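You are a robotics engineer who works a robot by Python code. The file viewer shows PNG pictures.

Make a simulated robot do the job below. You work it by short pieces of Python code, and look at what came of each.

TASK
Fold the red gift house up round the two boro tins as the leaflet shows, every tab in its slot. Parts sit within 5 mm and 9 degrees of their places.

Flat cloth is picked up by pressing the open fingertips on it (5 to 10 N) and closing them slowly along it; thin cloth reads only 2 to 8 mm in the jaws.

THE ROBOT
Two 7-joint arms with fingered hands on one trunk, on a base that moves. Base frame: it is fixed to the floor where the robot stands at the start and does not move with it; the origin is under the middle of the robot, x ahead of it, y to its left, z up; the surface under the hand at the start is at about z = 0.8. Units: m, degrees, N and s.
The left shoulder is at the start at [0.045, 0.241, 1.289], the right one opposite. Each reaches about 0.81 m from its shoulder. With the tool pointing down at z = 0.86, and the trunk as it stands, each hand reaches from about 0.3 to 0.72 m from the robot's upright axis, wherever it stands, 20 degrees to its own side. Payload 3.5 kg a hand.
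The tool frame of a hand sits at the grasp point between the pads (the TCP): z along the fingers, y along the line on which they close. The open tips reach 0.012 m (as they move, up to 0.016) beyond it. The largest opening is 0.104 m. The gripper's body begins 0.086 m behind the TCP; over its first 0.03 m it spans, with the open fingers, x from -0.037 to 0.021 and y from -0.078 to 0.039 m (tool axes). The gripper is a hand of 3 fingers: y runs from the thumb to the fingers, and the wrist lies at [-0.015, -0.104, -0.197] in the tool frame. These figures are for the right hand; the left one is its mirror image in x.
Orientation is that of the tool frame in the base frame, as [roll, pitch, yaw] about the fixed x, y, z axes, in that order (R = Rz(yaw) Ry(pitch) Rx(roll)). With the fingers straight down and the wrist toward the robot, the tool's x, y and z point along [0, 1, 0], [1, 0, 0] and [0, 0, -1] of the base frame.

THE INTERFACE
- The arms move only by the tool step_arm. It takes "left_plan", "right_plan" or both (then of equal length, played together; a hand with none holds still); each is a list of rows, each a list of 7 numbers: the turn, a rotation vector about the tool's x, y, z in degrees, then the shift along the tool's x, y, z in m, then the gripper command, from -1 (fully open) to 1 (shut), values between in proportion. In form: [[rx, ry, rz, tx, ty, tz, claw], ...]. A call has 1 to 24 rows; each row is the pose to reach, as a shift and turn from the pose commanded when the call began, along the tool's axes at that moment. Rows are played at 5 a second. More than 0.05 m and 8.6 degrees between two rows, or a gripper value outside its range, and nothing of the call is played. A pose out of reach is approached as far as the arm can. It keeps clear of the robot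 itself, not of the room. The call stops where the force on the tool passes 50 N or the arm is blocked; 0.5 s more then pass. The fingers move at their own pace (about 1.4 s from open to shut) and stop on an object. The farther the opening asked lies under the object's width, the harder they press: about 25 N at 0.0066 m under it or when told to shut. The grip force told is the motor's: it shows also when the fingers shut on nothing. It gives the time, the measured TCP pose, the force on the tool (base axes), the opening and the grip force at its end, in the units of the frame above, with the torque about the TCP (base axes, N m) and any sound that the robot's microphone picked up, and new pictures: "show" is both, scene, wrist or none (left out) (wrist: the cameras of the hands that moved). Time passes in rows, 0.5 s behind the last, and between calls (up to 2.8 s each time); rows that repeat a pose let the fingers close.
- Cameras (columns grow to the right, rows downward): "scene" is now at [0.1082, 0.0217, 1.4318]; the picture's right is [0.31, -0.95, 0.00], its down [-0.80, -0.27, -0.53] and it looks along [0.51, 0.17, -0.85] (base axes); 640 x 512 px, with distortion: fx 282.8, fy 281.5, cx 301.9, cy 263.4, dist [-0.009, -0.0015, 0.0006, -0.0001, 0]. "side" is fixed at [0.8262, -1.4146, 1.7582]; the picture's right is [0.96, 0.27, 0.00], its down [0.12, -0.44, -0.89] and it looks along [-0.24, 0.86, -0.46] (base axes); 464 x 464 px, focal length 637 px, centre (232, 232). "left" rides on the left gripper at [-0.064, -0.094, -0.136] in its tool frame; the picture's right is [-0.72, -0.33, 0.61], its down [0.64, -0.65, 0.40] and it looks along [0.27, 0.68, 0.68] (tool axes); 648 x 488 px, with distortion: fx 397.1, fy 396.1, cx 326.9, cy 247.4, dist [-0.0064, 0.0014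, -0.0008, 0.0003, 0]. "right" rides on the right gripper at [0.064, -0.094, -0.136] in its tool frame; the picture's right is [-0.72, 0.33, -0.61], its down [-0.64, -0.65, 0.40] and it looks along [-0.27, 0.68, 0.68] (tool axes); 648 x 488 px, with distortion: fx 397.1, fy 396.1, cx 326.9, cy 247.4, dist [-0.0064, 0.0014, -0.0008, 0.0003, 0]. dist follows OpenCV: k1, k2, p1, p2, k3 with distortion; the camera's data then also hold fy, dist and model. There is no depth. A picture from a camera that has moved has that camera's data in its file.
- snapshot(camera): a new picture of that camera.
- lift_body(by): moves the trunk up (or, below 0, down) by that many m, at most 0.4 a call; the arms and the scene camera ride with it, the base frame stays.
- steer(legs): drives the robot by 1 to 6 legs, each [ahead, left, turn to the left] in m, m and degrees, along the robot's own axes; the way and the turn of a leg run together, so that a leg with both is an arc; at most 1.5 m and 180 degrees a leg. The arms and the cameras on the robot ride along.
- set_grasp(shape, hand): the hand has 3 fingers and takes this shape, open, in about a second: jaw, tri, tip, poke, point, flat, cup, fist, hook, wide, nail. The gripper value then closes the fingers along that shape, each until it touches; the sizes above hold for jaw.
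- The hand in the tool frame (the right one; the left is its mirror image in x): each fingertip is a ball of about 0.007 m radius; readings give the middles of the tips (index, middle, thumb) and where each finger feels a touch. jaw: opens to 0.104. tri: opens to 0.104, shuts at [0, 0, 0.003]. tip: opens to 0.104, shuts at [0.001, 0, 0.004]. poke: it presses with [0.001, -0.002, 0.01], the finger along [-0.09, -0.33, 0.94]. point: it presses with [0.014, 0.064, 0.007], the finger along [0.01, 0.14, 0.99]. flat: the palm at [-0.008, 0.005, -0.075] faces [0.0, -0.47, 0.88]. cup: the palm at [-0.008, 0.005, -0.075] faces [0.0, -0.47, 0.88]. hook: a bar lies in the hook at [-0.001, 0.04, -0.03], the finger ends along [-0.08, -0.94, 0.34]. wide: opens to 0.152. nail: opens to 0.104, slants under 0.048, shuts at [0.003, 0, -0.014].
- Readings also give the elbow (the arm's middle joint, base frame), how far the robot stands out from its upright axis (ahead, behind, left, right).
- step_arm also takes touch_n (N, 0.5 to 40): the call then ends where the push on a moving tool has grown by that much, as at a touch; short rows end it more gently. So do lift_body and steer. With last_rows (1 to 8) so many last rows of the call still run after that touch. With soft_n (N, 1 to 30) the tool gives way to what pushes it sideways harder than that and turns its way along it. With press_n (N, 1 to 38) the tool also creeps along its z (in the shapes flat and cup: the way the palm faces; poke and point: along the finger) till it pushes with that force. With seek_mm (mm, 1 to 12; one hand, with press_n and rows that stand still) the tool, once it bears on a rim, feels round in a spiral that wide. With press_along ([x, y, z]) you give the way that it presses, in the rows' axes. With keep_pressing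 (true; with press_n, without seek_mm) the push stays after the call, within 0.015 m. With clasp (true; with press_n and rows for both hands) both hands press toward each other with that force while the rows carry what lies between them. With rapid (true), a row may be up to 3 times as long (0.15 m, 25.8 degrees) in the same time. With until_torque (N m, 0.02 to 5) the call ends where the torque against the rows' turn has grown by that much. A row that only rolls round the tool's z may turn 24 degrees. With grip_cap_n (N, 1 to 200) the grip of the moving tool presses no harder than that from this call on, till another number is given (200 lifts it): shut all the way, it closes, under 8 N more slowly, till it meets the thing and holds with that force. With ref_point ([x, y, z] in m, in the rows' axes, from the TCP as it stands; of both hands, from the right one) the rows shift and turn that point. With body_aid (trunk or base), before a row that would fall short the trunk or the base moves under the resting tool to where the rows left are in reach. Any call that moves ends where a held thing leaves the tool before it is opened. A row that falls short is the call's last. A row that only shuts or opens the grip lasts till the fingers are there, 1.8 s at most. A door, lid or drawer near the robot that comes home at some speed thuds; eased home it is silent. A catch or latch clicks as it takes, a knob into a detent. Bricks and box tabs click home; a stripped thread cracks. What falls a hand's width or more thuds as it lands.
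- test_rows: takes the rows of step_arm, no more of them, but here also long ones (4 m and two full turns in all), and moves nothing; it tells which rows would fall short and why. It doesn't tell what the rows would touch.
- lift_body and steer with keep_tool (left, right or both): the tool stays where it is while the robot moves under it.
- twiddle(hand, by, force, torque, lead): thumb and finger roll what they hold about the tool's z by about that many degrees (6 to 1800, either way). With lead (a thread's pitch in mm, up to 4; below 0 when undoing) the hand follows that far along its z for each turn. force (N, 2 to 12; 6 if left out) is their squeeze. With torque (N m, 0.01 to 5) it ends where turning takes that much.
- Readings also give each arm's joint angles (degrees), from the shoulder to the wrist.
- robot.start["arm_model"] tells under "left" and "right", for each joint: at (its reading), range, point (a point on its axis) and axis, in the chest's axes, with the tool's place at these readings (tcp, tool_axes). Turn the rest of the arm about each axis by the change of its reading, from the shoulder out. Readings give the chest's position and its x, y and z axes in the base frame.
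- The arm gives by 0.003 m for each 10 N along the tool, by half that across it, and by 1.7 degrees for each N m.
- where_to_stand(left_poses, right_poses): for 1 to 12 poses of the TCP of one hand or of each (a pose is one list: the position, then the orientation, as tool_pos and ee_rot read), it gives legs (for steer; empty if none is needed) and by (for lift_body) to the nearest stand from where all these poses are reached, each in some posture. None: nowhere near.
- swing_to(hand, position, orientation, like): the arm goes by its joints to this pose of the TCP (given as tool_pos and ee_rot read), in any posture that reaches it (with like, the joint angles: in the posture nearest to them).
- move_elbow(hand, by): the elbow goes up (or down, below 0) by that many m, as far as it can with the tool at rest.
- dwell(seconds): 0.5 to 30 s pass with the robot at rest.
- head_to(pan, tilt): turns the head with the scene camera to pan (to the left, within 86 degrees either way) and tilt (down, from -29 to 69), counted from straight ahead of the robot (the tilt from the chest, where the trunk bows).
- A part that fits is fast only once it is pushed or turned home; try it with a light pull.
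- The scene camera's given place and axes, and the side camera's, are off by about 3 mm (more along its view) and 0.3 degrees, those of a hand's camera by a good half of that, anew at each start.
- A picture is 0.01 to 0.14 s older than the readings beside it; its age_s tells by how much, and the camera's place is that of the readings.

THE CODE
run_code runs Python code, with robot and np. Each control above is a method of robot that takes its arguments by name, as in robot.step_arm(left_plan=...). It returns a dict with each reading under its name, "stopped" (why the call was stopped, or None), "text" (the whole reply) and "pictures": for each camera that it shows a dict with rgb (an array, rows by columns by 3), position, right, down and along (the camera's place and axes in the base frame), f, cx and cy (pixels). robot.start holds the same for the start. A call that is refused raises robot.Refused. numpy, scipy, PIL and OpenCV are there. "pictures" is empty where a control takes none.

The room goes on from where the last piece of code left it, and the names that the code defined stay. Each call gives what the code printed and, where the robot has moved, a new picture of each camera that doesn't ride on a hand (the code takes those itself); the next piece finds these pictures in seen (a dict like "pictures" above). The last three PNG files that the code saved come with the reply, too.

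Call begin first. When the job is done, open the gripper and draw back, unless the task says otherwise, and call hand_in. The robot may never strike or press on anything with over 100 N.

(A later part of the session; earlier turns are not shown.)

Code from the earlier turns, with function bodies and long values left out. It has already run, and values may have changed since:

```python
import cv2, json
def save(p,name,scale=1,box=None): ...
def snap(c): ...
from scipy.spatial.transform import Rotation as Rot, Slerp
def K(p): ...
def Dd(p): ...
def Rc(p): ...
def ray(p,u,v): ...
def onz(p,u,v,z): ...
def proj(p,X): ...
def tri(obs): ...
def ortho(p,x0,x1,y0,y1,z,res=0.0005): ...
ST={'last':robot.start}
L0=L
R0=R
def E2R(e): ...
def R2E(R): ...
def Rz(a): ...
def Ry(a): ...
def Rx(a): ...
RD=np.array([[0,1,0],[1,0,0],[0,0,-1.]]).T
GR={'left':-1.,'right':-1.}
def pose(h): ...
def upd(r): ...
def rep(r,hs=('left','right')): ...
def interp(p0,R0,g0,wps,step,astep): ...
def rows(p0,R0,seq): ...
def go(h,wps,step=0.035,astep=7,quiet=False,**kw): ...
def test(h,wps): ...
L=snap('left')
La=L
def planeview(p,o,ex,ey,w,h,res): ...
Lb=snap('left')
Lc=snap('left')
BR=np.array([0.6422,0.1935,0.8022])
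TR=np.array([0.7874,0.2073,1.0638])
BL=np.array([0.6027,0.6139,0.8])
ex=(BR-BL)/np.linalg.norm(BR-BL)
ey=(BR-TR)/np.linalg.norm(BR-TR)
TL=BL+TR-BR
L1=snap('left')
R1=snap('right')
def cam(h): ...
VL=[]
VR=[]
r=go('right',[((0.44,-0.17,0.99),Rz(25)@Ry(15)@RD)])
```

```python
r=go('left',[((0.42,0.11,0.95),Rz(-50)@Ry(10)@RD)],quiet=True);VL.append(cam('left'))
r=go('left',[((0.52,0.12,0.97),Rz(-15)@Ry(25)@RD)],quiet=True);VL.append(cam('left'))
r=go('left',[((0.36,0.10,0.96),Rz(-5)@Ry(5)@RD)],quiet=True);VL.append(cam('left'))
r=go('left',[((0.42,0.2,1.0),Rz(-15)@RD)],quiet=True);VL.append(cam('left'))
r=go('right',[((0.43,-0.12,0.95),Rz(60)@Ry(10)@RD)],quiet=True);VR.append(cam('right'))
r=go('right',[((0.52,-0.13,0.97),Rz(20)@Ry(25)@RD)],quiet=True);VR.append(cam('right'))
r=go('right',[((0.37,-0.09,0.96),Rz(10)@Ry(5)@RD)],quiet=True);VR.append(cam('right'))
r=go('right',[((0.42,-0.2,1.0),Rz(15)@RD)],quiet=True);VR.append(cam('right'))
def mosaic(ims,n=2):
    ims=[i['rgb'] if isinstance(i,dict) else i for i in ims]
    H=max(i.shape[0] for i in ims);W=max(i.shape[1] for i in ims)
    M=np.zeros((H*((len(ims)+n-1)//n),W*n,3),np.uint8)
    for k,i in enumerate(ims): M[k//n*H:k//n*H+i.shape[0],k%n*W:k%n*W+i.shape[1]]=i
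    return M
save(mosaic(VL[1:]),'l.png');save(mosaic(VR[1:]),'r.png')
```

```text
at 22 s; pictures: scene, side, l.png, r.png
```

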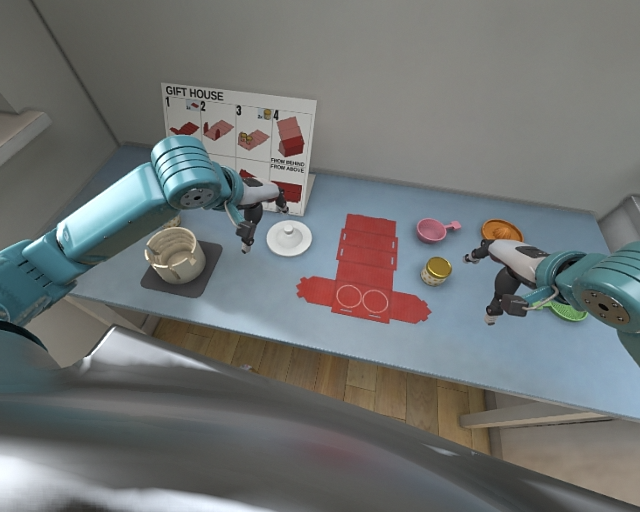

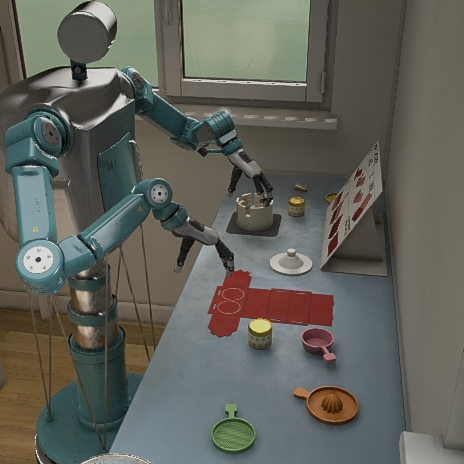

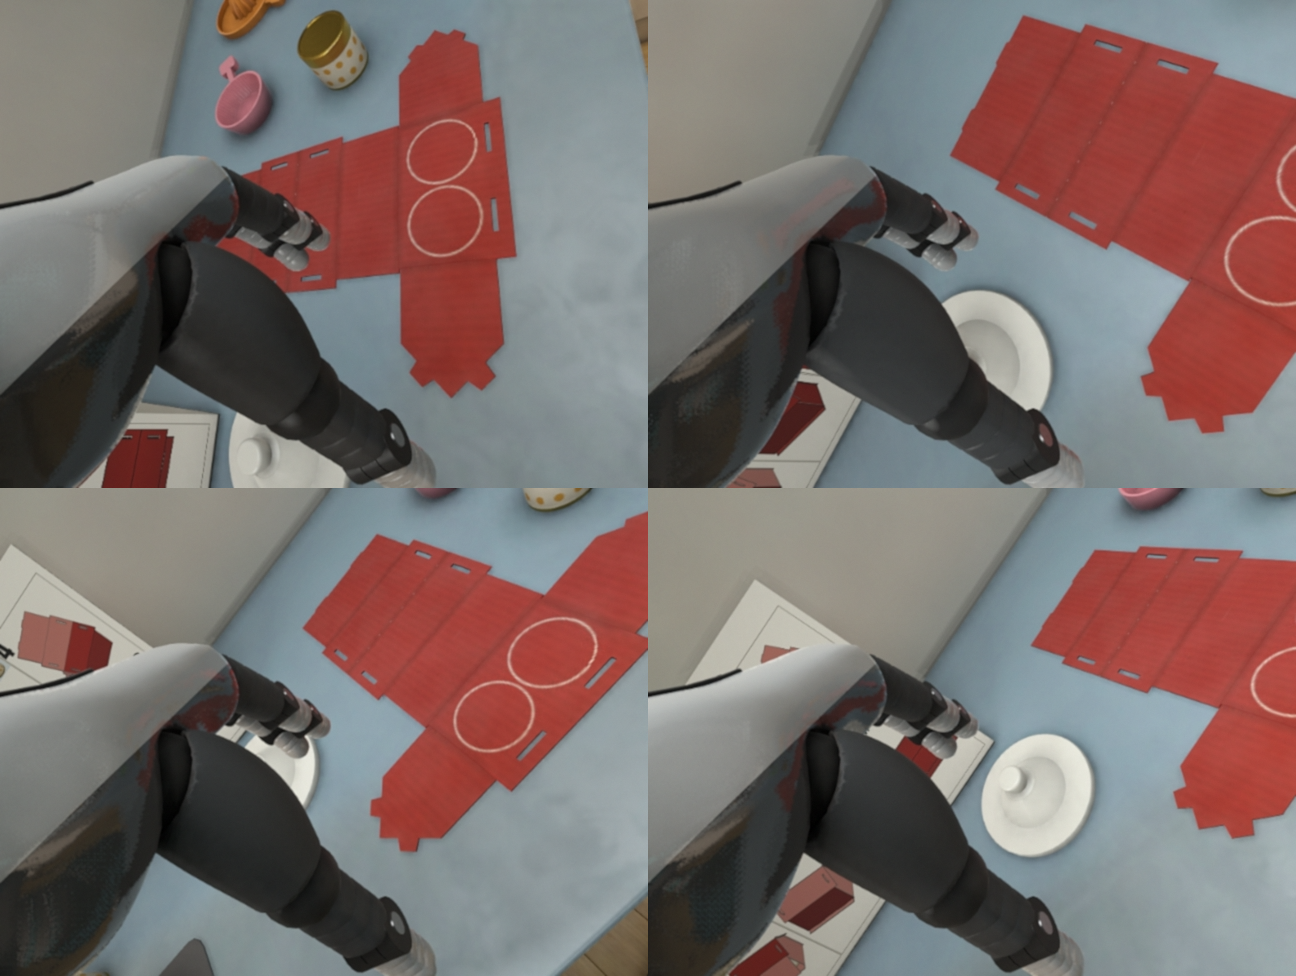

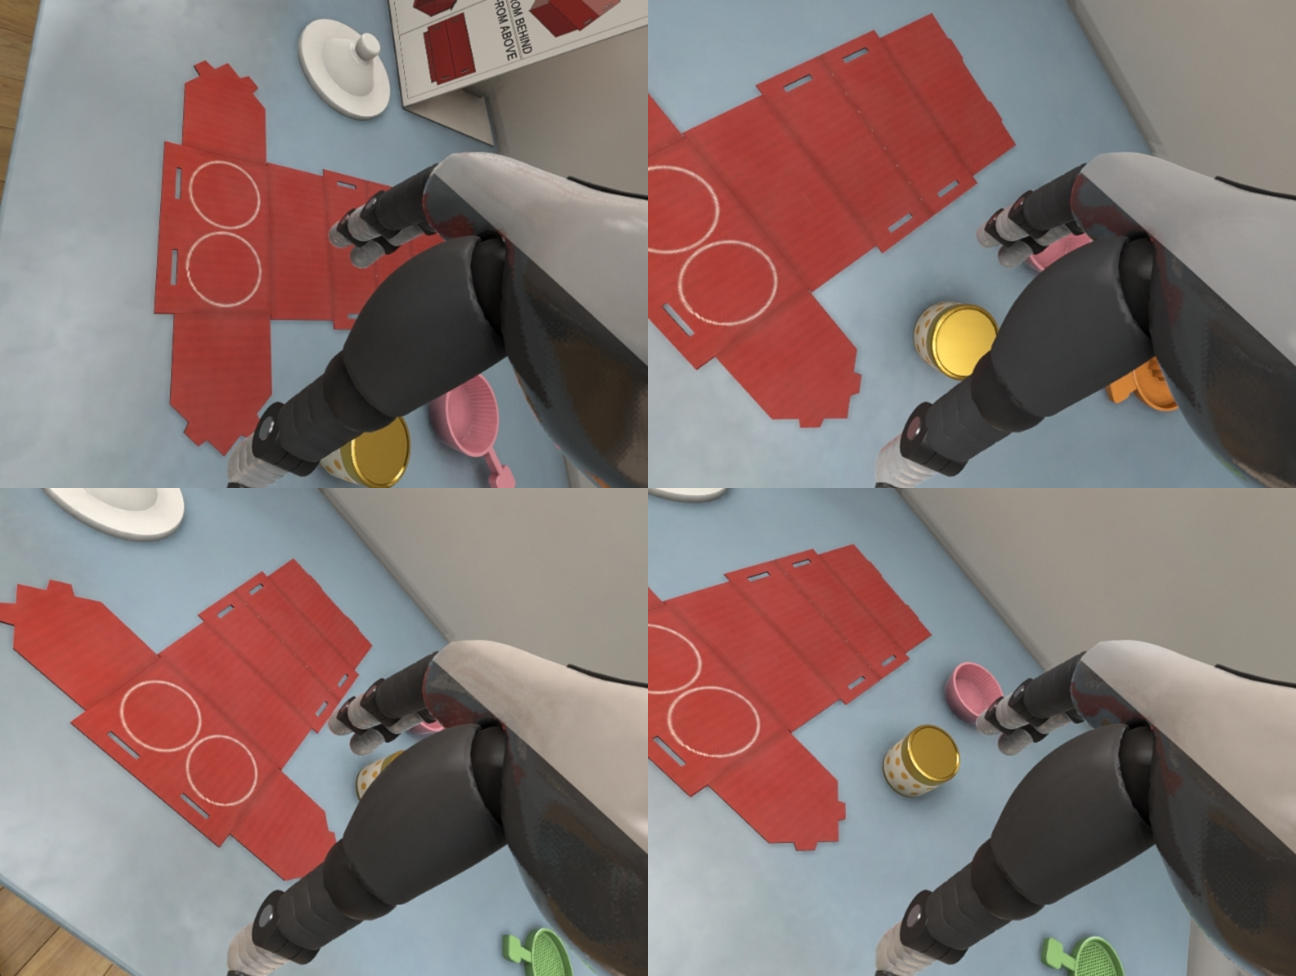

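```python
from scipy.optimize import least_squares
from scipy.ndimage import map_coordinates, gaussian_filter
def redness(p):
    f=p['rgb'].astype(float); return f[...,0]-0.5*(f[...,1]+f[...,2])
names='Df Wf Dg g0 Hg Hp t0 t1 th Wb Hb Wr E2 Ww E3 f0 f1 fh s0 s1 sa sb s2 s3 q0 q1 qa qb'.split()
g0=dict(Df=90,Wf=73,Dg=76,g0=0.5,Hg=132,Hp=170,t0=19,t1=34,th=6,Wb=72,Hb=63,Wr=80,E2=175,Ww=72,E3=235,f0=23,f1=45,fh=3,s0=79,s1=103,sa=66,sb=71,s2=135,s3=159,q0=-83,q1=-78,qa=21,qb=50)
def outline(g):
    G=type('G',(),g); mid=-(G.Dg+G.g0)/2
    A=np.array([-G.Dg,G.Hg]);P=np.array([mid,G.Hp]);B=np.array([-G.g0,G.Hg])
    d1=(P-A)/np.linalg.norm(P-A);n1=np.array([-d1[1],d1[0]]);d2=(P-B)/np.linalg.norm(P-B);n2=np.array([d2[1],-d2[0]])
    pts=[(-G.Df,0),(-G.Df,G.Wf),(-G.Dg,G.Wf),A,A+d1*G.t0,A+d1*G.t0+n1*G.th,A+d1*G.t1+n1*G.th,A+d1*G.t1,P,B+d2*G.t1,B+d2*G.t1+n2*G.th,B+d2*G.t0+n2*G.th,B+d2*G.t0,B,(-G.g0,G.Wb),(G.Hb,G.Wb),(G.Hb,G.Wr),(G.E2,G.Wr),(G.E2,G.Ww),(G.E3,G.Ww),(G.E3,G.f1),(G.E3+G.fh,G.f1),(G.E3+G.fh,G.f0),(G.E3,G.f0),(G.E3,0)]
    pts=np.array(pts,float);segs=[(pts[i],pts[i+1]) for i in range(len(pts)-1)]
    for a0,a1,b0,b1 in[(G.s0,G.s1,G.sa,G.sb),(G.s2,G.s3,G.sa,G.sb),(G.q0,G.q1,G.qa,G.qb)]:
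        q=np.array([(a0,b0),(a1,b0),(a1,b1),(a0,b1),(a0,b0)],float);segs+=[(q[i],q[i+1]) for i in range(4)]
    m=np.array([1,-1.]);segs+=[(b*m,a*m) for a,b in segs]
    return np.array(segs)/1000
def corr(p,c):
    q=dict(p);R=Rc(p);R2=R@Rot.from_rotvec(c[3:6]).as_matrix()
    q['position']=np.array(p['position'])+R@c[:3];q['right'],q['down'],q['along']=R2.T;return q
def fproj(p,X):
    c=(X-np.array(p['position']))@Rc(p);x=c[:,0]/c[:,2];y=c[:,1]/c[:,2];k1,k2,p1,p2,k3=Dd(p);r2=x*x+y*y
    s=1+k1*r2+k2*r2*r2;xd=x*s+2*p1*x*y+p2*(r2+2*x*x);yd=y*s+p1*(r2+2*y*y)+2*p2*x*y
    return np.stack([p['f']*xd+p['cx'],p.get('fy',p['f'])*yd+p['cy']],1)
proj=lambda p,X:fproj(p,np.atleast_2d(np.array(X,float)))
Sc=cam('scene');Sd=cam('side')
views=[('left',v) for v in VL+[L0,L1]]+[('right',v) for v in VR+[R0]]+[('scene',Sc),('side',Sd)]
CI={'left':0,'right':1,'scene':2,'side':3}
seg0=outline(g0);samp=[]
for i,(a,b) in enumerate(seg0):
    Ls=np.linalg.norm(b-a);n=max(1,int(Ls/0.004))
    if Ls<0.0035: continue
    for t in (np.arange(n)+0.5)/n: samp.append((i,t))
si=np.array([s[0] for s in samp]);stt=np.array([s[1] for s in samp])
def unpack(x): return x[:4],dict(zip(names,x[4:4+len(names)])),x[4+len(names):].reshape(4,6)
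TH=0.0015
def mpts(x):
    P,g,C=unpack(x);s=outline(g);a=s[si,0];b=s[si,1];q=a+(b-a)*stt[:,None];d=(b-a)/np.linalg.norm(b-a,axis=1)[:,None];n=np.stack([-d[:,1],d[:,0]],1)
    R=Rz(P[3]);W=np.c_[q,np.zeros(len(q))]@R.T+P[:3];N=np.c_[n,np.zeros(len(q))]@R.T;D=np.c_[d,np.zeros(len(q))]@R.T
    return W,N,D,C
def silh(p,W,N):
    W=W.copy();W[((p['position']-W)*N).sum(1)>0,2]-=TH;return W
def findedge(img,uv,nn,rad,mincon=35):
    ts=np.arange(-rad,rad+.01,0.25);P=uv[:,None]+nn[:,None]*ts[None,:,None]
    v=map_coordinates(img,[P[...,1],P[...,0]],order=1,mode='nearest')
    gr=-(v[:,8:]-v[:,:-8]);k=gr.argmax(1);ok=(gr.max(1)>mincon)&(k>0)&(k<gr.shape[1]-1)
    w=np.clip(gr-0.6*gr.max(1)[:,None],0,None)*(np.abs(np.arange(gr.shape[1])[None]-k[:,None])<8);t=(w*ts[4:-4]).sum(1)/(w.sum(1)+1e-9)
    ok&=(uv[:,0]>4)&(uv[:,0]<img.shape[1]-5)&(uv[:,1]>4)&(uv[:,1]<img.shape[0]-5)
    return uv+nn*t[:,None],ok
x=np.r_[0.473,-0.019,0.803,5,[g0[n] for n in names],np.zeros(24)]
RED=[redness(v) for _,v in views]
for it,rad in enumerate([12,8,5,4,3,3]):
    W,N,D,C=mpts(x);obs=[]
    for (c,v),im in zip(views,RED):
        p=corr(v,C[CI[c]]);Ws=silh(p,W,N);uv=fproj(p,Ws);d=fproj(p,Ws+D*1e-3)-uv;d/=np.linalg.norm(d,axis=1)[:,None];nn=np.stack([-d[:,1],d[:,0]],1);nn*=np.sign(((fproj(p,Ws+N*1e-3)-uv)*nn).sum(1))[:,None]
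        e,ok=findedge(im,uv,nn,rad);obs.append((e,nn,ok))
    def res(x):
        W,N,D,C=mpts(x);o=[]
        for (c,v),(e,nn,ok) in zip(views,obs):
            p=corr(v,C[CI[c]]);o.append(((fproj(p,silh(p,W,N))-e)*nn).sum(1)[ok])
        o.append((C/np.array([[.002]*3+[.003]*3]*2+[[.003]*3+[.005]*3]*2)).ravel()*1.5)
        o.append((x[4:4+len(names)]-np.array([g0[n] for n in names]))*(0.2 if it>0 else 5))
        return np.concatenate(o)
    s=least_squares(res,x,loss='soft_l1',f_scale=0.5,x_scale=np.r_[[1e-3]*3,.1,[1]*len(names),[1e-3]*24],max_nfev=15);x=s.x
    print(rad,np.median(np.abs(s.fun)),x[:4])
P,g,C=unpack(x);print({k:round(v,1) for k,v in g.items()});print(C*1000)
CC={k:C[i].copy() for k,i in CI.items()};XB=x.copy()
def drawsegs(p,segs3,scale=2,box=None,col=(0,255,0)):
    im=cv2.resize(p['rgb'],None,fx=scale,fy=scale,interpolation=cv2.INTER_CUBIC)
    for a,b in segs3:
        if ((np.array([a,b])-p['position'])@np.array(p['along'])).min()<0.02: continue
        uv=(proj(p,[a,b])+0.5)*scale-0.5;cv2.line(im,tuple((uv[0]*16).astype(int)),tuple((uv[1]*16).astype(int)),col,1,cv2.LINE_AA,4)
    if box: im=im[int(box[1]*scale):int(box[3]*scale),int(box[0]*scale):int(box[2]*scale)]
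    return im
s3=np.concatenate([outline(g),np.zeros((len(seg0),2,1))],2)@Rz(P[3]).T+P[:3]
save(drawsegs(corr(VL[2],CC['left']),s3),'l.png');save(drawsegs(corr(VR[1],CC['right']),s3),'r.png')
```

```text
12 0.4141718865375603 [ 0.4713 -0.0203  0.8002  5.64  ]
8 0.38533111816299653 [ 0.4714 -0.0204  0.8005  5.6741]
5 0.37491054523135486 [ 0.4715 -0.0204  0.8005  5.6907]
4 0.3661961154406536 [ 0.4715 -0.0205  0.8005  5.7034]
3 0.3351202224886286 [ 0.4714 -0.0206  0.8018  5.7161]
3 0.31610771824307604 [ 0.4713 -0.0207  0.8024  5.7083]
{'Df': np.float64(88.3), 'Wf': np.float64(68.2), 'Dg': np.float64(74.9), 'g0': np.float64(0.5), 'Hg': np.float64(128.8), 'Hp': np.float64(166.1), 't0': np.float64(19.1), 't1': np.float64(34.4), 'th': np.float64(10.2), 'Wb': np.float64(71.6), 'Hb': np.float64(62.5), 'Wr': np.float64(79.6), 'E2': np.float64(173.0), 'Ww': np.float64(71.5), 'E3': np.float64(232.9), 'f0': np.float64(23.0), 'f1': np.float64(45.0), 'fh': np.float64(2.2), 's0': np.float64(78.3), 's1': np.float64(103.0), 'sa': np.float64(65.3), 'sb': np.float64(70.4), 's2': np.float64(133.3), 's3': np.float64(158.2), 'q0': np.float64(-78.6), 'q1': np.float64(-74.5), 'qa': np.float64(20.3), 'qb': np.float64(47.5)}
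[[-0.6022 -0.5727  2.6724  0.407  -2.3366 -0.0775]
 [-1.9757  0.4795  3.1894 -1.594  -2.6862  2.5989]
 [-0.2623  2.5148 -1.248   1.1916  1.0802  2.5911]
 [-0.5118  2.4077  0.8623  1.3532 -1.4479  2.589 ]]
at 22 s; pictures: l.png, r.png
```

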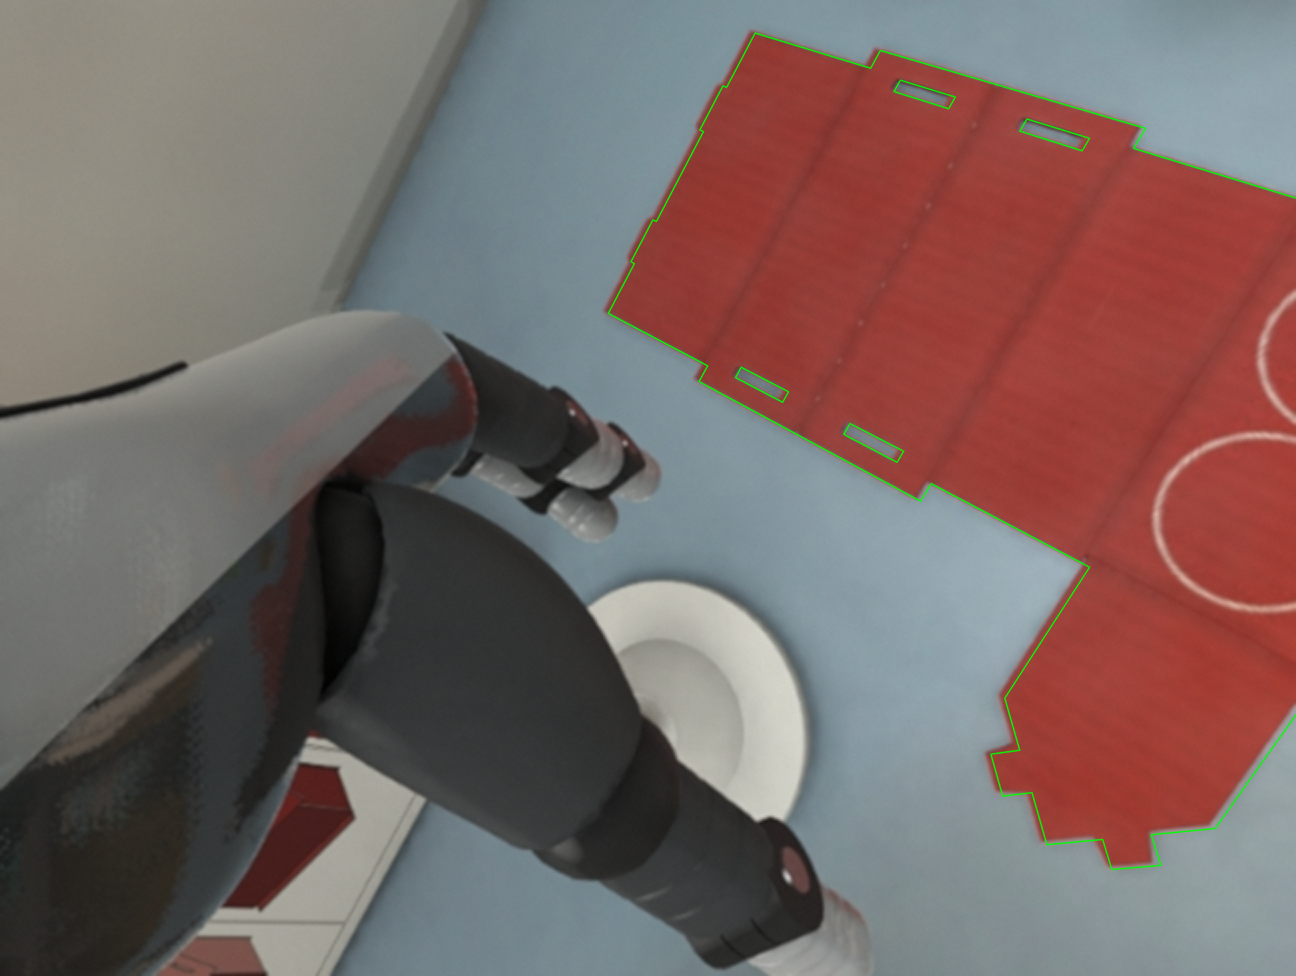

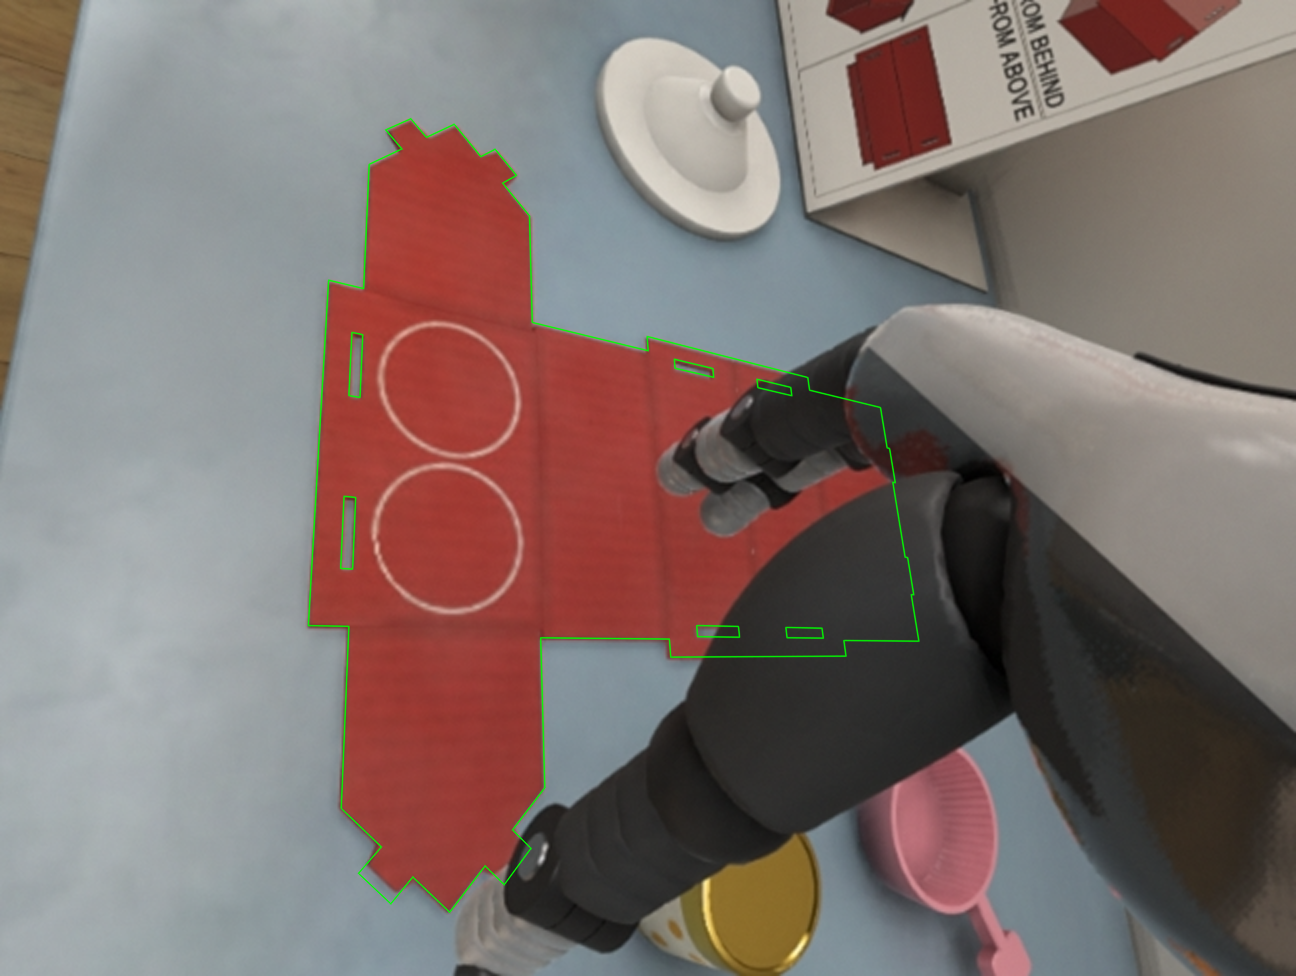

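```python
def cam(h):
    r=upd(robot.snapshot(camera=h)); p=r['pictures'][h]
    p=corr(p,CC[h])
    if h in('left','right'):
        p['tp'],p['tR']=pose(h); p['hand']=h
    return p
def shape(h,s):
    r=upd(robot.set_grasp(shape=s,hand=h)); GR[h]=-1.; print(h,s,r[h+'_fingertips'],r[h+'_gripper_width']); return r
def grip(h,g,n=1,**kw):
    r=upd(robot.step_arm(**{h+'_plan':[[0,0,0,0,0,0,g]]*n},**kw)); GR[h]=g; print(h,'g',g,r[h+'_fingertips'],r[h+'_gripper_width'],r[h+'_grip_force'],r['stopped']); return r
go('right',[((0.47,-0.08,0.90),RD)])
go('left',[((0.46,0.13,0.90),Rz(-55)@RD)])
shape('right','nail');ims=[];ims2=[]
for gg in(-1,-0.3,0.1,0.4,0.7,1):
    grip('right',gg);ims.append(cam('left'));ims2.append(cam('right'))
save(mosaic([i['rgb'][0:300,200:600] for i in ims],3),'l.png',1.2);save(mosaic([i['rgb'][150:488,150:550] for i in ims2],3),'r.png',1.2)
```

```text
t 23.2 stopped: None
  right [0.4683, -0.0795, 0.9] [179.8, 0.2, 89.8] F [-0.1, 0.3, 0.0] w 0.104 gf 0.1
   > right joints allow a turn about the tool's z of: [60.0, -160.0]
t 24.9 stopped: None
  left [0.4591, 0.1311, 0.8975] [-179.7, 0.0, 35.3] F [0.0, -0.2, 0.6] w 0.1039 gf 0.0
   > left joints allow a turn about the tool's z of: [160.0, -120.0]
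right nail [[0.001, 0.057, 0.0032], [-0.009, -0.0032, -0.0468], [-0.0001, -0.0589, 0.0018]] 0.1032
right g -1 [[-0.0004, 0.0576, 0.0016], [-0.0094, -0.0035, -0.0465], [-0.0001, -0.0589, 0.0018]] 0.1041 0.1 None
right g -0.3 [[0.0005, 0.0352, 0.0011], [-0.0096, -0.0039, -0.0492], [0.0002, -0.0369, 0.0013]] 0.0691 0.0 None
right g 0.1 [[0.0007, 0.0303, -0.0139], [-0.0094, -0.004, -0.0469], [0.0014, -0.0306, -0.0131]] 0.0473 0.1 None
right g 0.4 [[0.0017, 0.0222, -0.0145], [-0.0089, -0.0039, -0.0488], [0.0027, -0.0229, -0.0147]] 0.0315 0.0 None
right g 0.7 [[0.0024, 0.0129, -0.0151], [-0.0089, -0.0039, -0.0488], [0.0029, -0.015, -0.0163]] 0.0153 0.2 None
right g 1 [[0.0052, 0.0032, -0.014], [-0.0088, -0.0033, -0.0483], [0.0027, -0.0061, -0.0146]] 0.0001 25.4 None
at 33 s; pictures: scene, side, l.png, r.png
```

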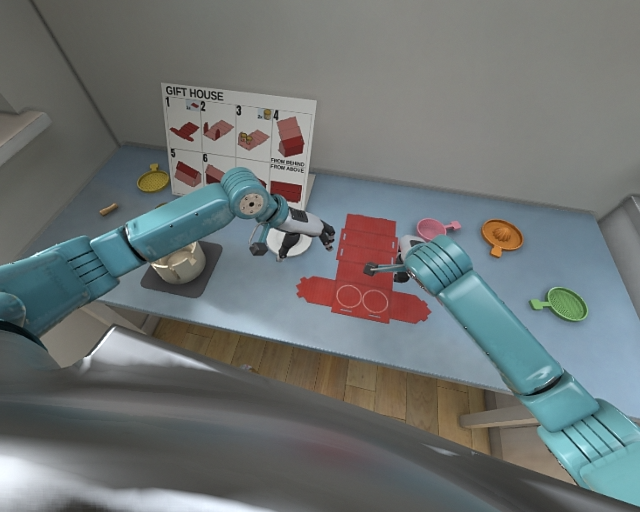

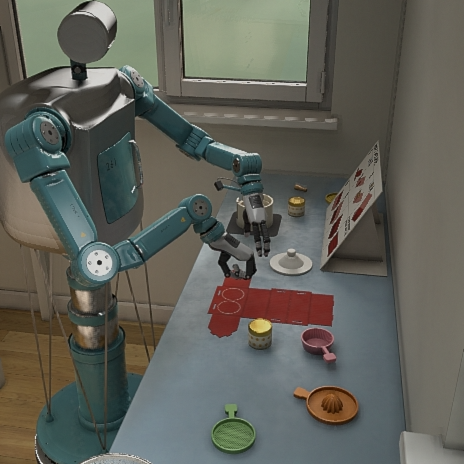

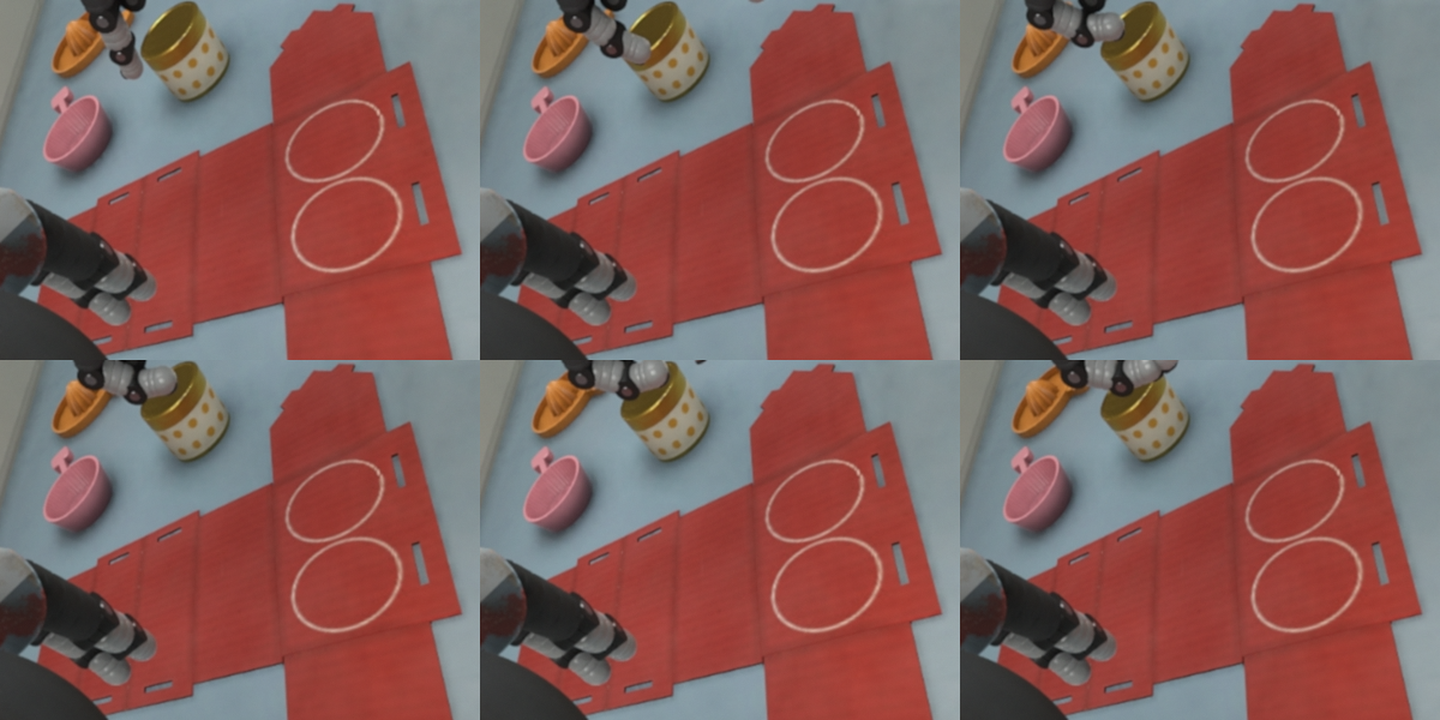

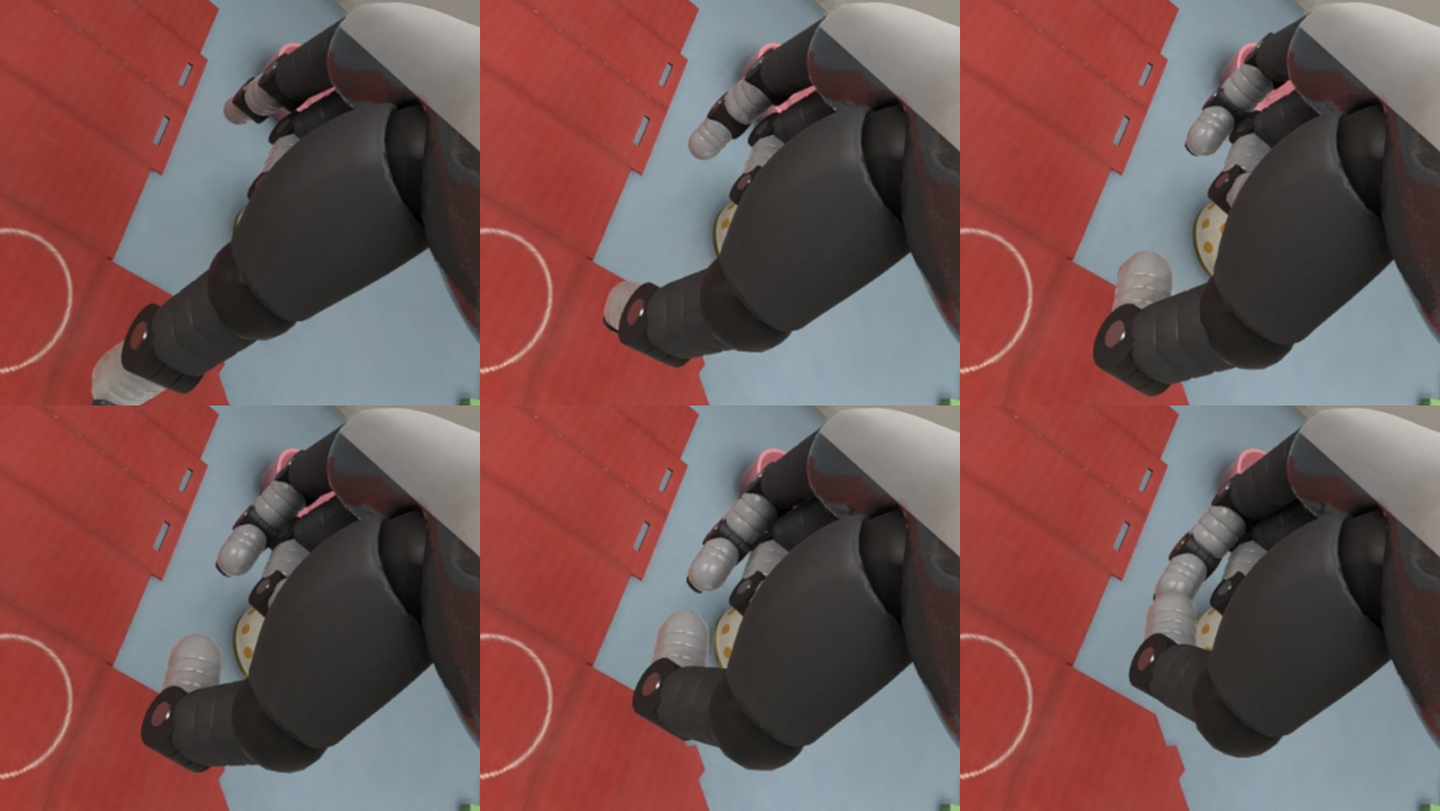

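```python
grip('right',0.1)
go('left',[((0.46,0.15,0.96),Rz(-60)@Ry(-25)@RD)])
p=cam('left');o,d=ray(p,480,180);print(o,d,o+0.22*d)
```

```text
right g 0.1 [[0.0011, 0.0316, -0.0138], [-0.0086, -0.0029, -0.0468], [0.0006, -0.0314, -0.0148]] 0.0466 0.1 None
t 35.8 stopped: None
  left [0.4603, 0.1501, 0.961] [154.7, 0.1, 29.6] F [-0.2, -0.2, 0.6] w 0.1039 gf 0.1
   > left joints allow a turn about the tool's z of: [170.0, -130.0]
[0.3357 0.2411 1.0433] [ 0.3451 -0.8291 -0.4399] [0.4116 0.0587 0.9465]
at 36 s; pictures: scene, side
```

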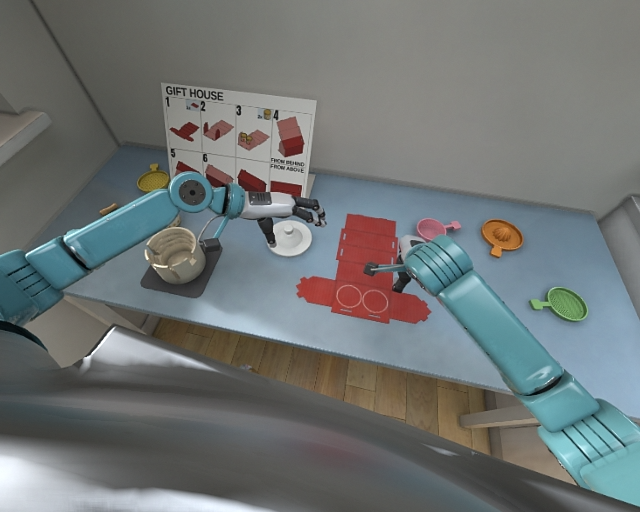

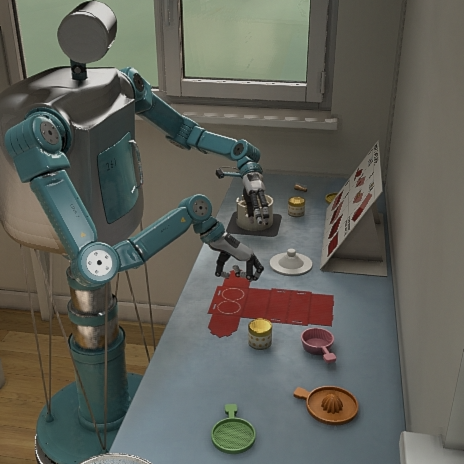

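```python
go('right',[((0.44,-0.02,0.93),Rz(20)@Rx(26)@RD),((0.415,0.045,0.925),Rz(20)@Rx(26)@RD)])
p=cam('left');N1=p;N1p=pose('right');print(ST['last']['right_fingertips'])
def toolview(p,h,res=0.0002,xo=0.0,w=0.09,z0=-0.13,z1=0.03):
    tp,tR=pose(h); im=planeview(p,tp+tR@np.array([xo,w,z0]),-tR[:,1],tR[:,2],2*w,z1-z0,res).copy()
    for t in np.arange(-0.2,0.2,0.01):
        u=int(round((w-t)/res));v=int(round((t-z0)/res));c=(255,255,0) if abs(t)<1e-6 else (0,255,0)
        for s in np.arange(-0.2,0.2,0.01):
            cv2.circle(im,(u,int(round((s-z0)/res))),1,c if abs(s)>1e-6 else (255,255,0),-1)
    for f in ST['last'][h+'_fingertips']: cv2.circle(im,(int((w-f[1])/res),int((f[2]-z0)/res)),int(0.007/res),(255,0,255),1)
    return im
save(p,'l.png',1.6);save(toolview(p,'right',0.00015),'a.png')
```

```text
t 37.7 stopped: None
  right [0.4153, 0.0438, 0.9258] [-179.7, -26.0, 109.6] F [0.6, -1.0, 0.0] w 0.0466 gf 0.1
   > right joints allow a turn about the tool's z of: [70.0, -160.0]
[[0.0011, 0.0316, -0.0138], [-0.0086, -0.0029, -0.0468], [0.0006, -0.0314, -0.0148]]
at 38 s; pictures: scene, side, l.png, a.png
```

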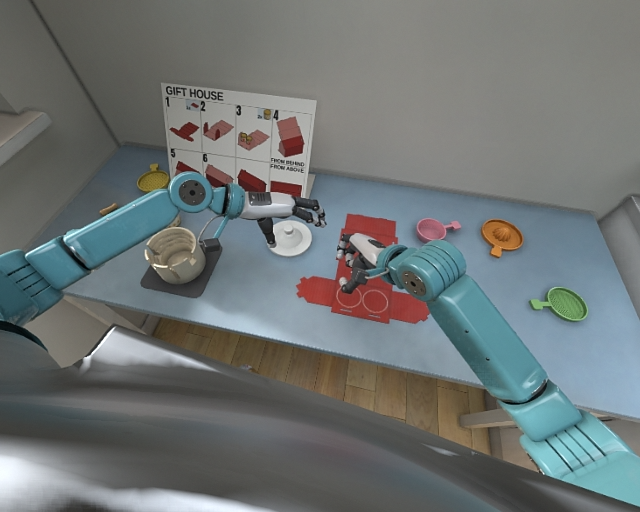

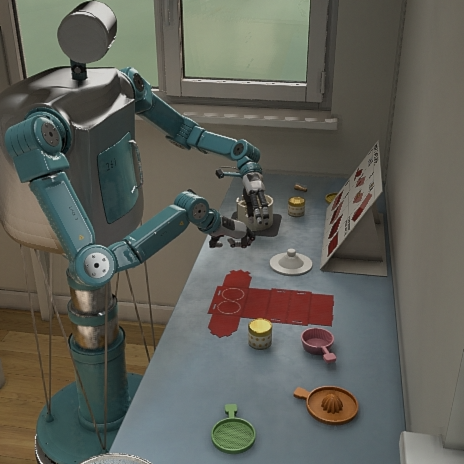

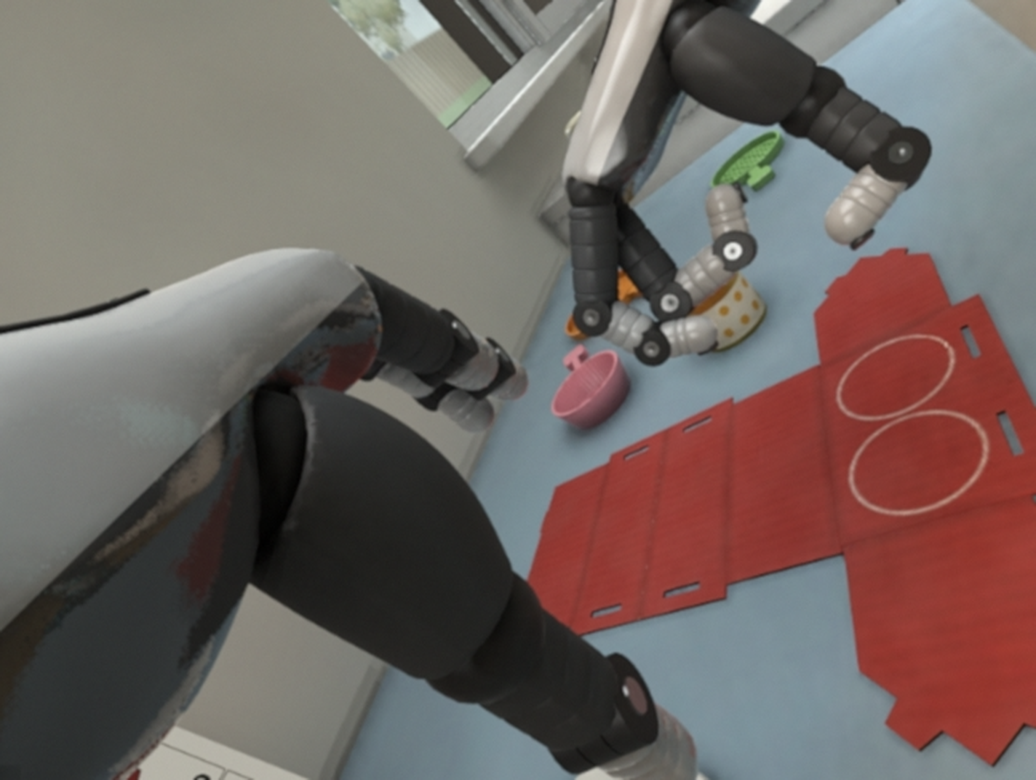

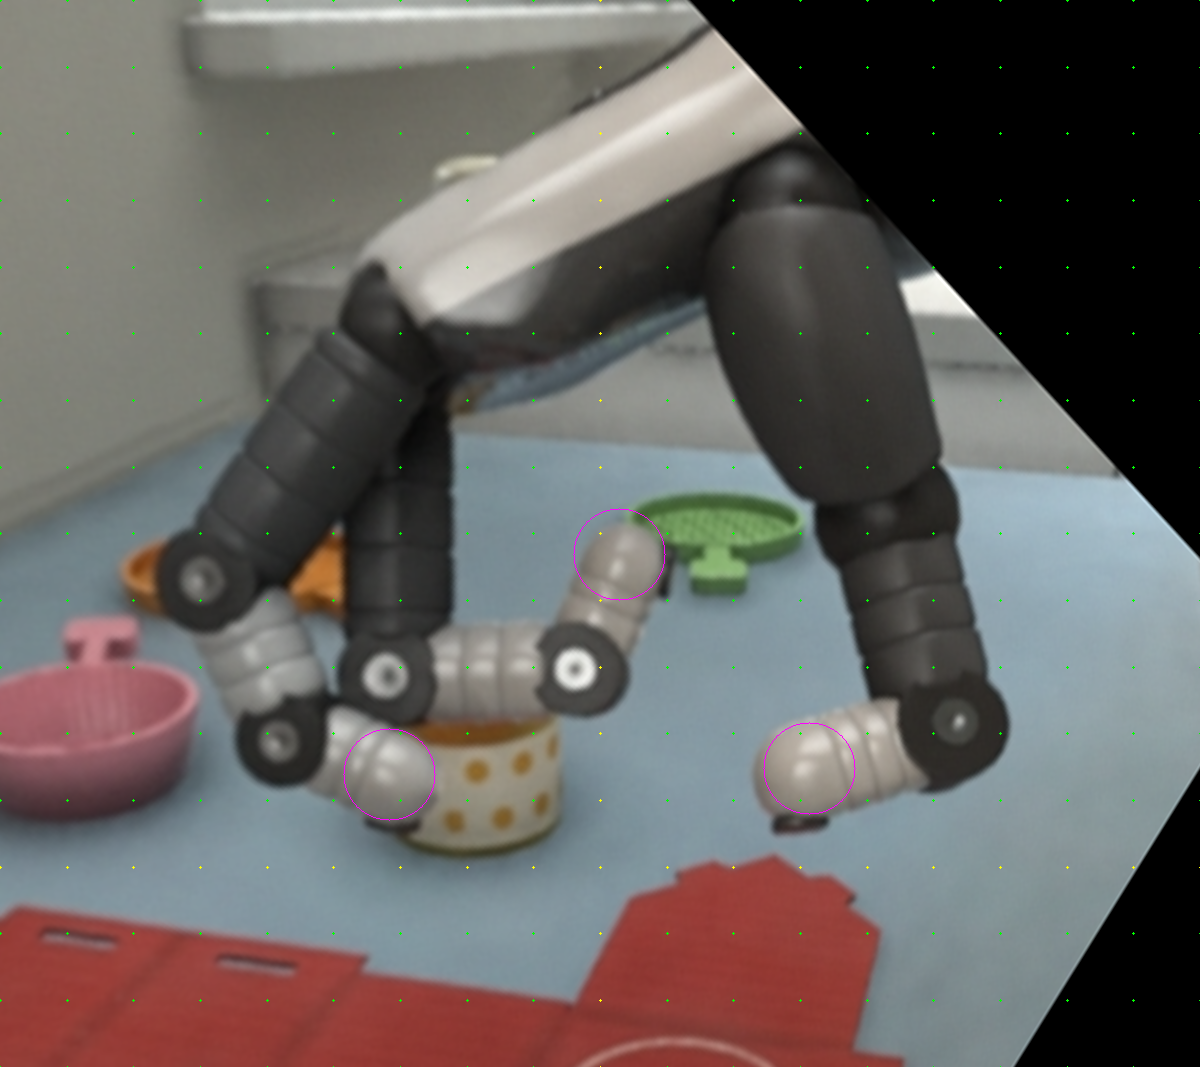

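```python
BO=np.array([0.4713,-0.0207,0.8005]);BY=5.71
def B(a,b,c=0): return BO+Rz(BY)@np.array([a,b,c])/1000
def iB(p): return Rz(-BY)@(np.array(p)-BO)*1000
def tips(h):
    p,R=pose(h); return p+np.array(ST['last'][h+'_fingertips'])@R.T
def dw(t=1.0,h=None):
    r=upd(robot.dwell(seconds=t))
    if h: print('dwell',h,r[h+'_tool_pos'],'F',r[h+'_contact_force'],[ (k,r[k]) for k in r if 'touch' in k or 'mean' in k])
    return r
print('table edge',onz(corr(Sc,CC['scene']),300,342,0.8),onz(corr(Sc,CC['scene']),450,381,0.8),onz(corr(Sc,CC['scene']),120,307,0.8))
go('right',[((0.42,-0.05,0.93),Rz(BY)@RD),(B(-40,-215,70),None)])
go('left',[((0.42,0.15,0.93),Rz(-55)@RD)])
go('right',[(B(-40,-215,10),None)])
r=dw(1,'right');print(r['text'])
r=go('right',[(B(-40,-215,-12),None)],step=0.001,touch_n=2);print(r['text'])
r=dw(1,'right');print(r['text'])
```

```text
table edge [0.2846 0.0846 0.8   ] [ 0.3035 -0.2407  0.8   ] [0.23  0.525 0.8  ]
t 40.5 stopped: None
  right [0.4559, -0.2341, 0.867] [179.8, -0.5, 95.7] F [-0.3, -0.2, -0.1] w 0.0466 gf 0.1
   > right joints allow a turn about the tool's z of: [110.0, -200.0]
t 41.6 stopped: None
  left [0.423, 0.1501, 0.9294] [-180.0, -0.4, 35.5] F [-0.2, -0.2, -0.4] w 0.1039 gf 0.1
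   > left joints allow a turn about the tool's z of: [180.0, -110.0]
t 42.5 stopped: None
  right [0.4516, -0.2392, 0.8137] [179.8, -0.4, 95.7] F [0.0, -0.1, -0.3] w 0.0466 gf 0.0
   > right joints allow a turn about the tool's z of: [180.0, -180.0]
dwell right [0.4517, -0.2395, 0.814] F [-0.3, -0.7, -0.6] [('left_mean force', [0.01, 0.19, 0.2]), ('right_mean force', [0.17, 0.13, 0.0])]
time: 43.5
left_tool_pos: [0.4228, 0.1502, 0.9294]
left_ee_rot: [179.8, -0.4, 35.3]
left_contact_force: [0.4, 0.0, 0.1]
left_mean force: [0.01, 0.19, 0.2]
left_wrist_torque: [0.03, -0.02, -0.02]
left_gripper_width: 0.1039
left_grip_force: 0.1
left_shape: jaw
left_fingertips: [[-0.006, 0.0578, 0.0026], [0.0114, 0.0588, 0.0041], [0.0004, -0.0591, 0.0014]]
left_joint angles: [33.4, 44.8, -45.6, 113.6, 55.7, -62.3, -6.2]
left_elbow: [0.1747, 0.4401, 1.1009]
right_tool_pos: [0.4517, -0.2395, 0.814]
right_ee_rot: [179.8, -0.4, 95.7]
right_contact_force: [-0.3, -0.7, -0.6]
right_mean force: [0.17, 0.13, 0.0]
right_wrist_torque: [0.0, -0.03, 0.01]
right_gripper_width: 0.0466
right_grip_force: 0.1
right_shape: nail
right_fingertips: [[0.0011, 0.0316, -0.0138], [-0.0086, -0.0029, -0.0468], [0.0006, -0.0314, -0.0148]]
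right_joint angles: [19.6, 42.2, -44.7, 100.8, 16.1, -53.1, 44.1]
right_elbow: [0.1278, -0.4312, 1.0662]
trunk travel left (down, up): [-0.385, 0.369]
robot x, y, heading: [0.0007, 0.0007, 0.0]
stands out: [0.52, 0.24, 0.515, 0.506]
chest position: [0.0256, 0.0003, 1.2901]
chest axes: [[0.9976, 0.0, -0.0697], [0.0, 1.0, 0.0], [0.0697, 0.0, 0.9976]]
head pan, tilt: [18.3, 57.7]
t 48.7 stopped: stopped in row 23 (right hand): the force on the tool changed by as much as was asked; the commanded pose now lies on the row's line, as far along as the tool got
  right [0.453, -0.2417, 0.7942] [179.8, -0.4, 95.7] F [0.2, 0.4, 0.7] w 0.0467 gf 0.1
   > right_touch: [-, -, [-0.0023, -0.0261, -0.0062]]
   > right joints allow a turn about the tool's z of: [160.0, -40.0]
   > stopped in row 23 (right hand): the force on the tool changed by as much as was asked; the commanded pose now lies on the row's line, as far along as the tool got
time: 48.7
left_tool_pos: [0.4227, 0.1502, 0.9294]
left_ee_rot: [179.8, -0.4, 35.3]
left_contact_force: [1.4, 0.4, 0.2]
left_wrist_torque: [-0.02, -0.02, 0.0]
left_gripper_width: 0.1039
left_grip_force: 0.0
left_shape: jaw
left_fingertips: [[-0.006, 0.0578, 0.0026], [0.0114, 0.0588, 0.0041], [0.0004, -0.0591, 0.0014]]
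left_joint angles: [33.4, 44.8, -45.6, 113.6, 55.7, -62.4, -6.2]
left_elbow: [0.1747, 0.4401, 1.1009]
right_tool_pos: [0.453, -0.2417, 0.7942]
right_ee_rot: [179.8, -0.4, 95.7]
right_contact_force: [0.2, 0.4, 0.7]
right_wrist_torque: [0.0, 0.03, 0.0]
right_gripper_width: 0.0467
right_grip_force: 0.1
right_shape: nail
right_fingertips: [[0.0011, 0.0316, -0.0138], [-0.0086, -0.0029, -0.0468], [0.0006, -0.0314, -0.0148]]
right_touch: [-, -, [-0.0023, -0.0261, -0.0062]]
right_joint angles: [19.0, 40.7, -45.1, 96.9, 14.9, -50.0, 43.7]
right_elbow: [0.129, -0.4244, 1.0608]
right joints allow a turn about the tool's z of: [160.0, -40.0]
trunk travel left (down, up): [-0.385, 0.369]
robot x, y, heading: [0.0007, 0.0007, 0.0]
stands out: [0.521, 0.24, 0.515, 0.5]
chest position: [0.0255, 0.0004, 1.2901]
chest axes: [[0.9976, 0.0, -0.0696], [0.0, 1.0, 0.0], [0.0696, 0.0001, 0.9976]]
head pan, tilt: [18.3, 57.7]
stopped in row 23 (right hand): the force on the tool changed by as much as was asked; the commanded pose now lies on the row's line, as far along as the tool got
dwell right [0.453, -0.2419, 0.7943] F [0.2, 0.1, 0.4] [('left_mean force', [-0.22, -0.16, 0.23]), ('right_mean force', [0.56, -0.26, 1.39]), ('right_touch', [None, None, [-0.0022, -0.0255, -0.0058]])]
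time: 49.7
left_tool_pos: [0.4228, 0.1502, 0.9294]
left_ee_rot: [179.8, -0.4, 35.3]
left_contact_force: [0.2, 0.1, 0.1]
left_mean force: [-0.22, -0.16, 0.23]
left_wrist_torque: [0.04, -0.02, 0.01]
left_gripper_width: 0.1039
left_grip_force: 0.1
left_shape: jaw
left_fingertips: [[-0.006, 0.0578, 0.0026], [0.0114, 0.0588, 0.0041], [0.0004, -0.0591, 0.0014]]
left_joint angles: [33.4, 44.8, -45.6, 113.6, 55.7, -62.3, -6.2]
left_elbow: [0.1747, 0.4401, 1.1009]
right_tool_pos: [0.453, -0.2419, 0.7943]
right_ee_rot: [179.9, -0.4, 95.7]
right_contact_force: [0.2, 0.1, 0.4]
right_mean force: [0.56, -0.26, 1.39]
right_wrist_torque: [0.01, 0.04, 0.02]
right_gripper_width: 0.0473
right_grip_force: 0.1
right_shape: nail
right_fingertips: [[0.0011, 0.0316, -0.0138], [-0.0086, -0.0029, -0.0468], [0.0014, -0.0319, -0.014]]
right_touch: [-, -, [-0.0022, -0.0255, -0.0058]]
right_joint angles: [19.0, 40.7, -45.1, 97.0, 14.9, -50.0, 43.6]
right_elbow: [0.129, -0.4244, 1.0608]
trunk travel left (down, up): [-0.385, 0.369]
robot x, y, heading: [0.0007, 0.0007, 0.0]
stands out: [0.521, 0.24, 0.515, 0.5]
chest position: [0.0256, 0.0003, 1.2901]
chest axes: [[0.9976, 0.0, -0.0697], [0.0, 1.0, 0.0], [0.0697, 0.0, 0.9976]]
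head pan, tilt: [18.3, 57.7]
at 50 s; pictures: scene, side
```

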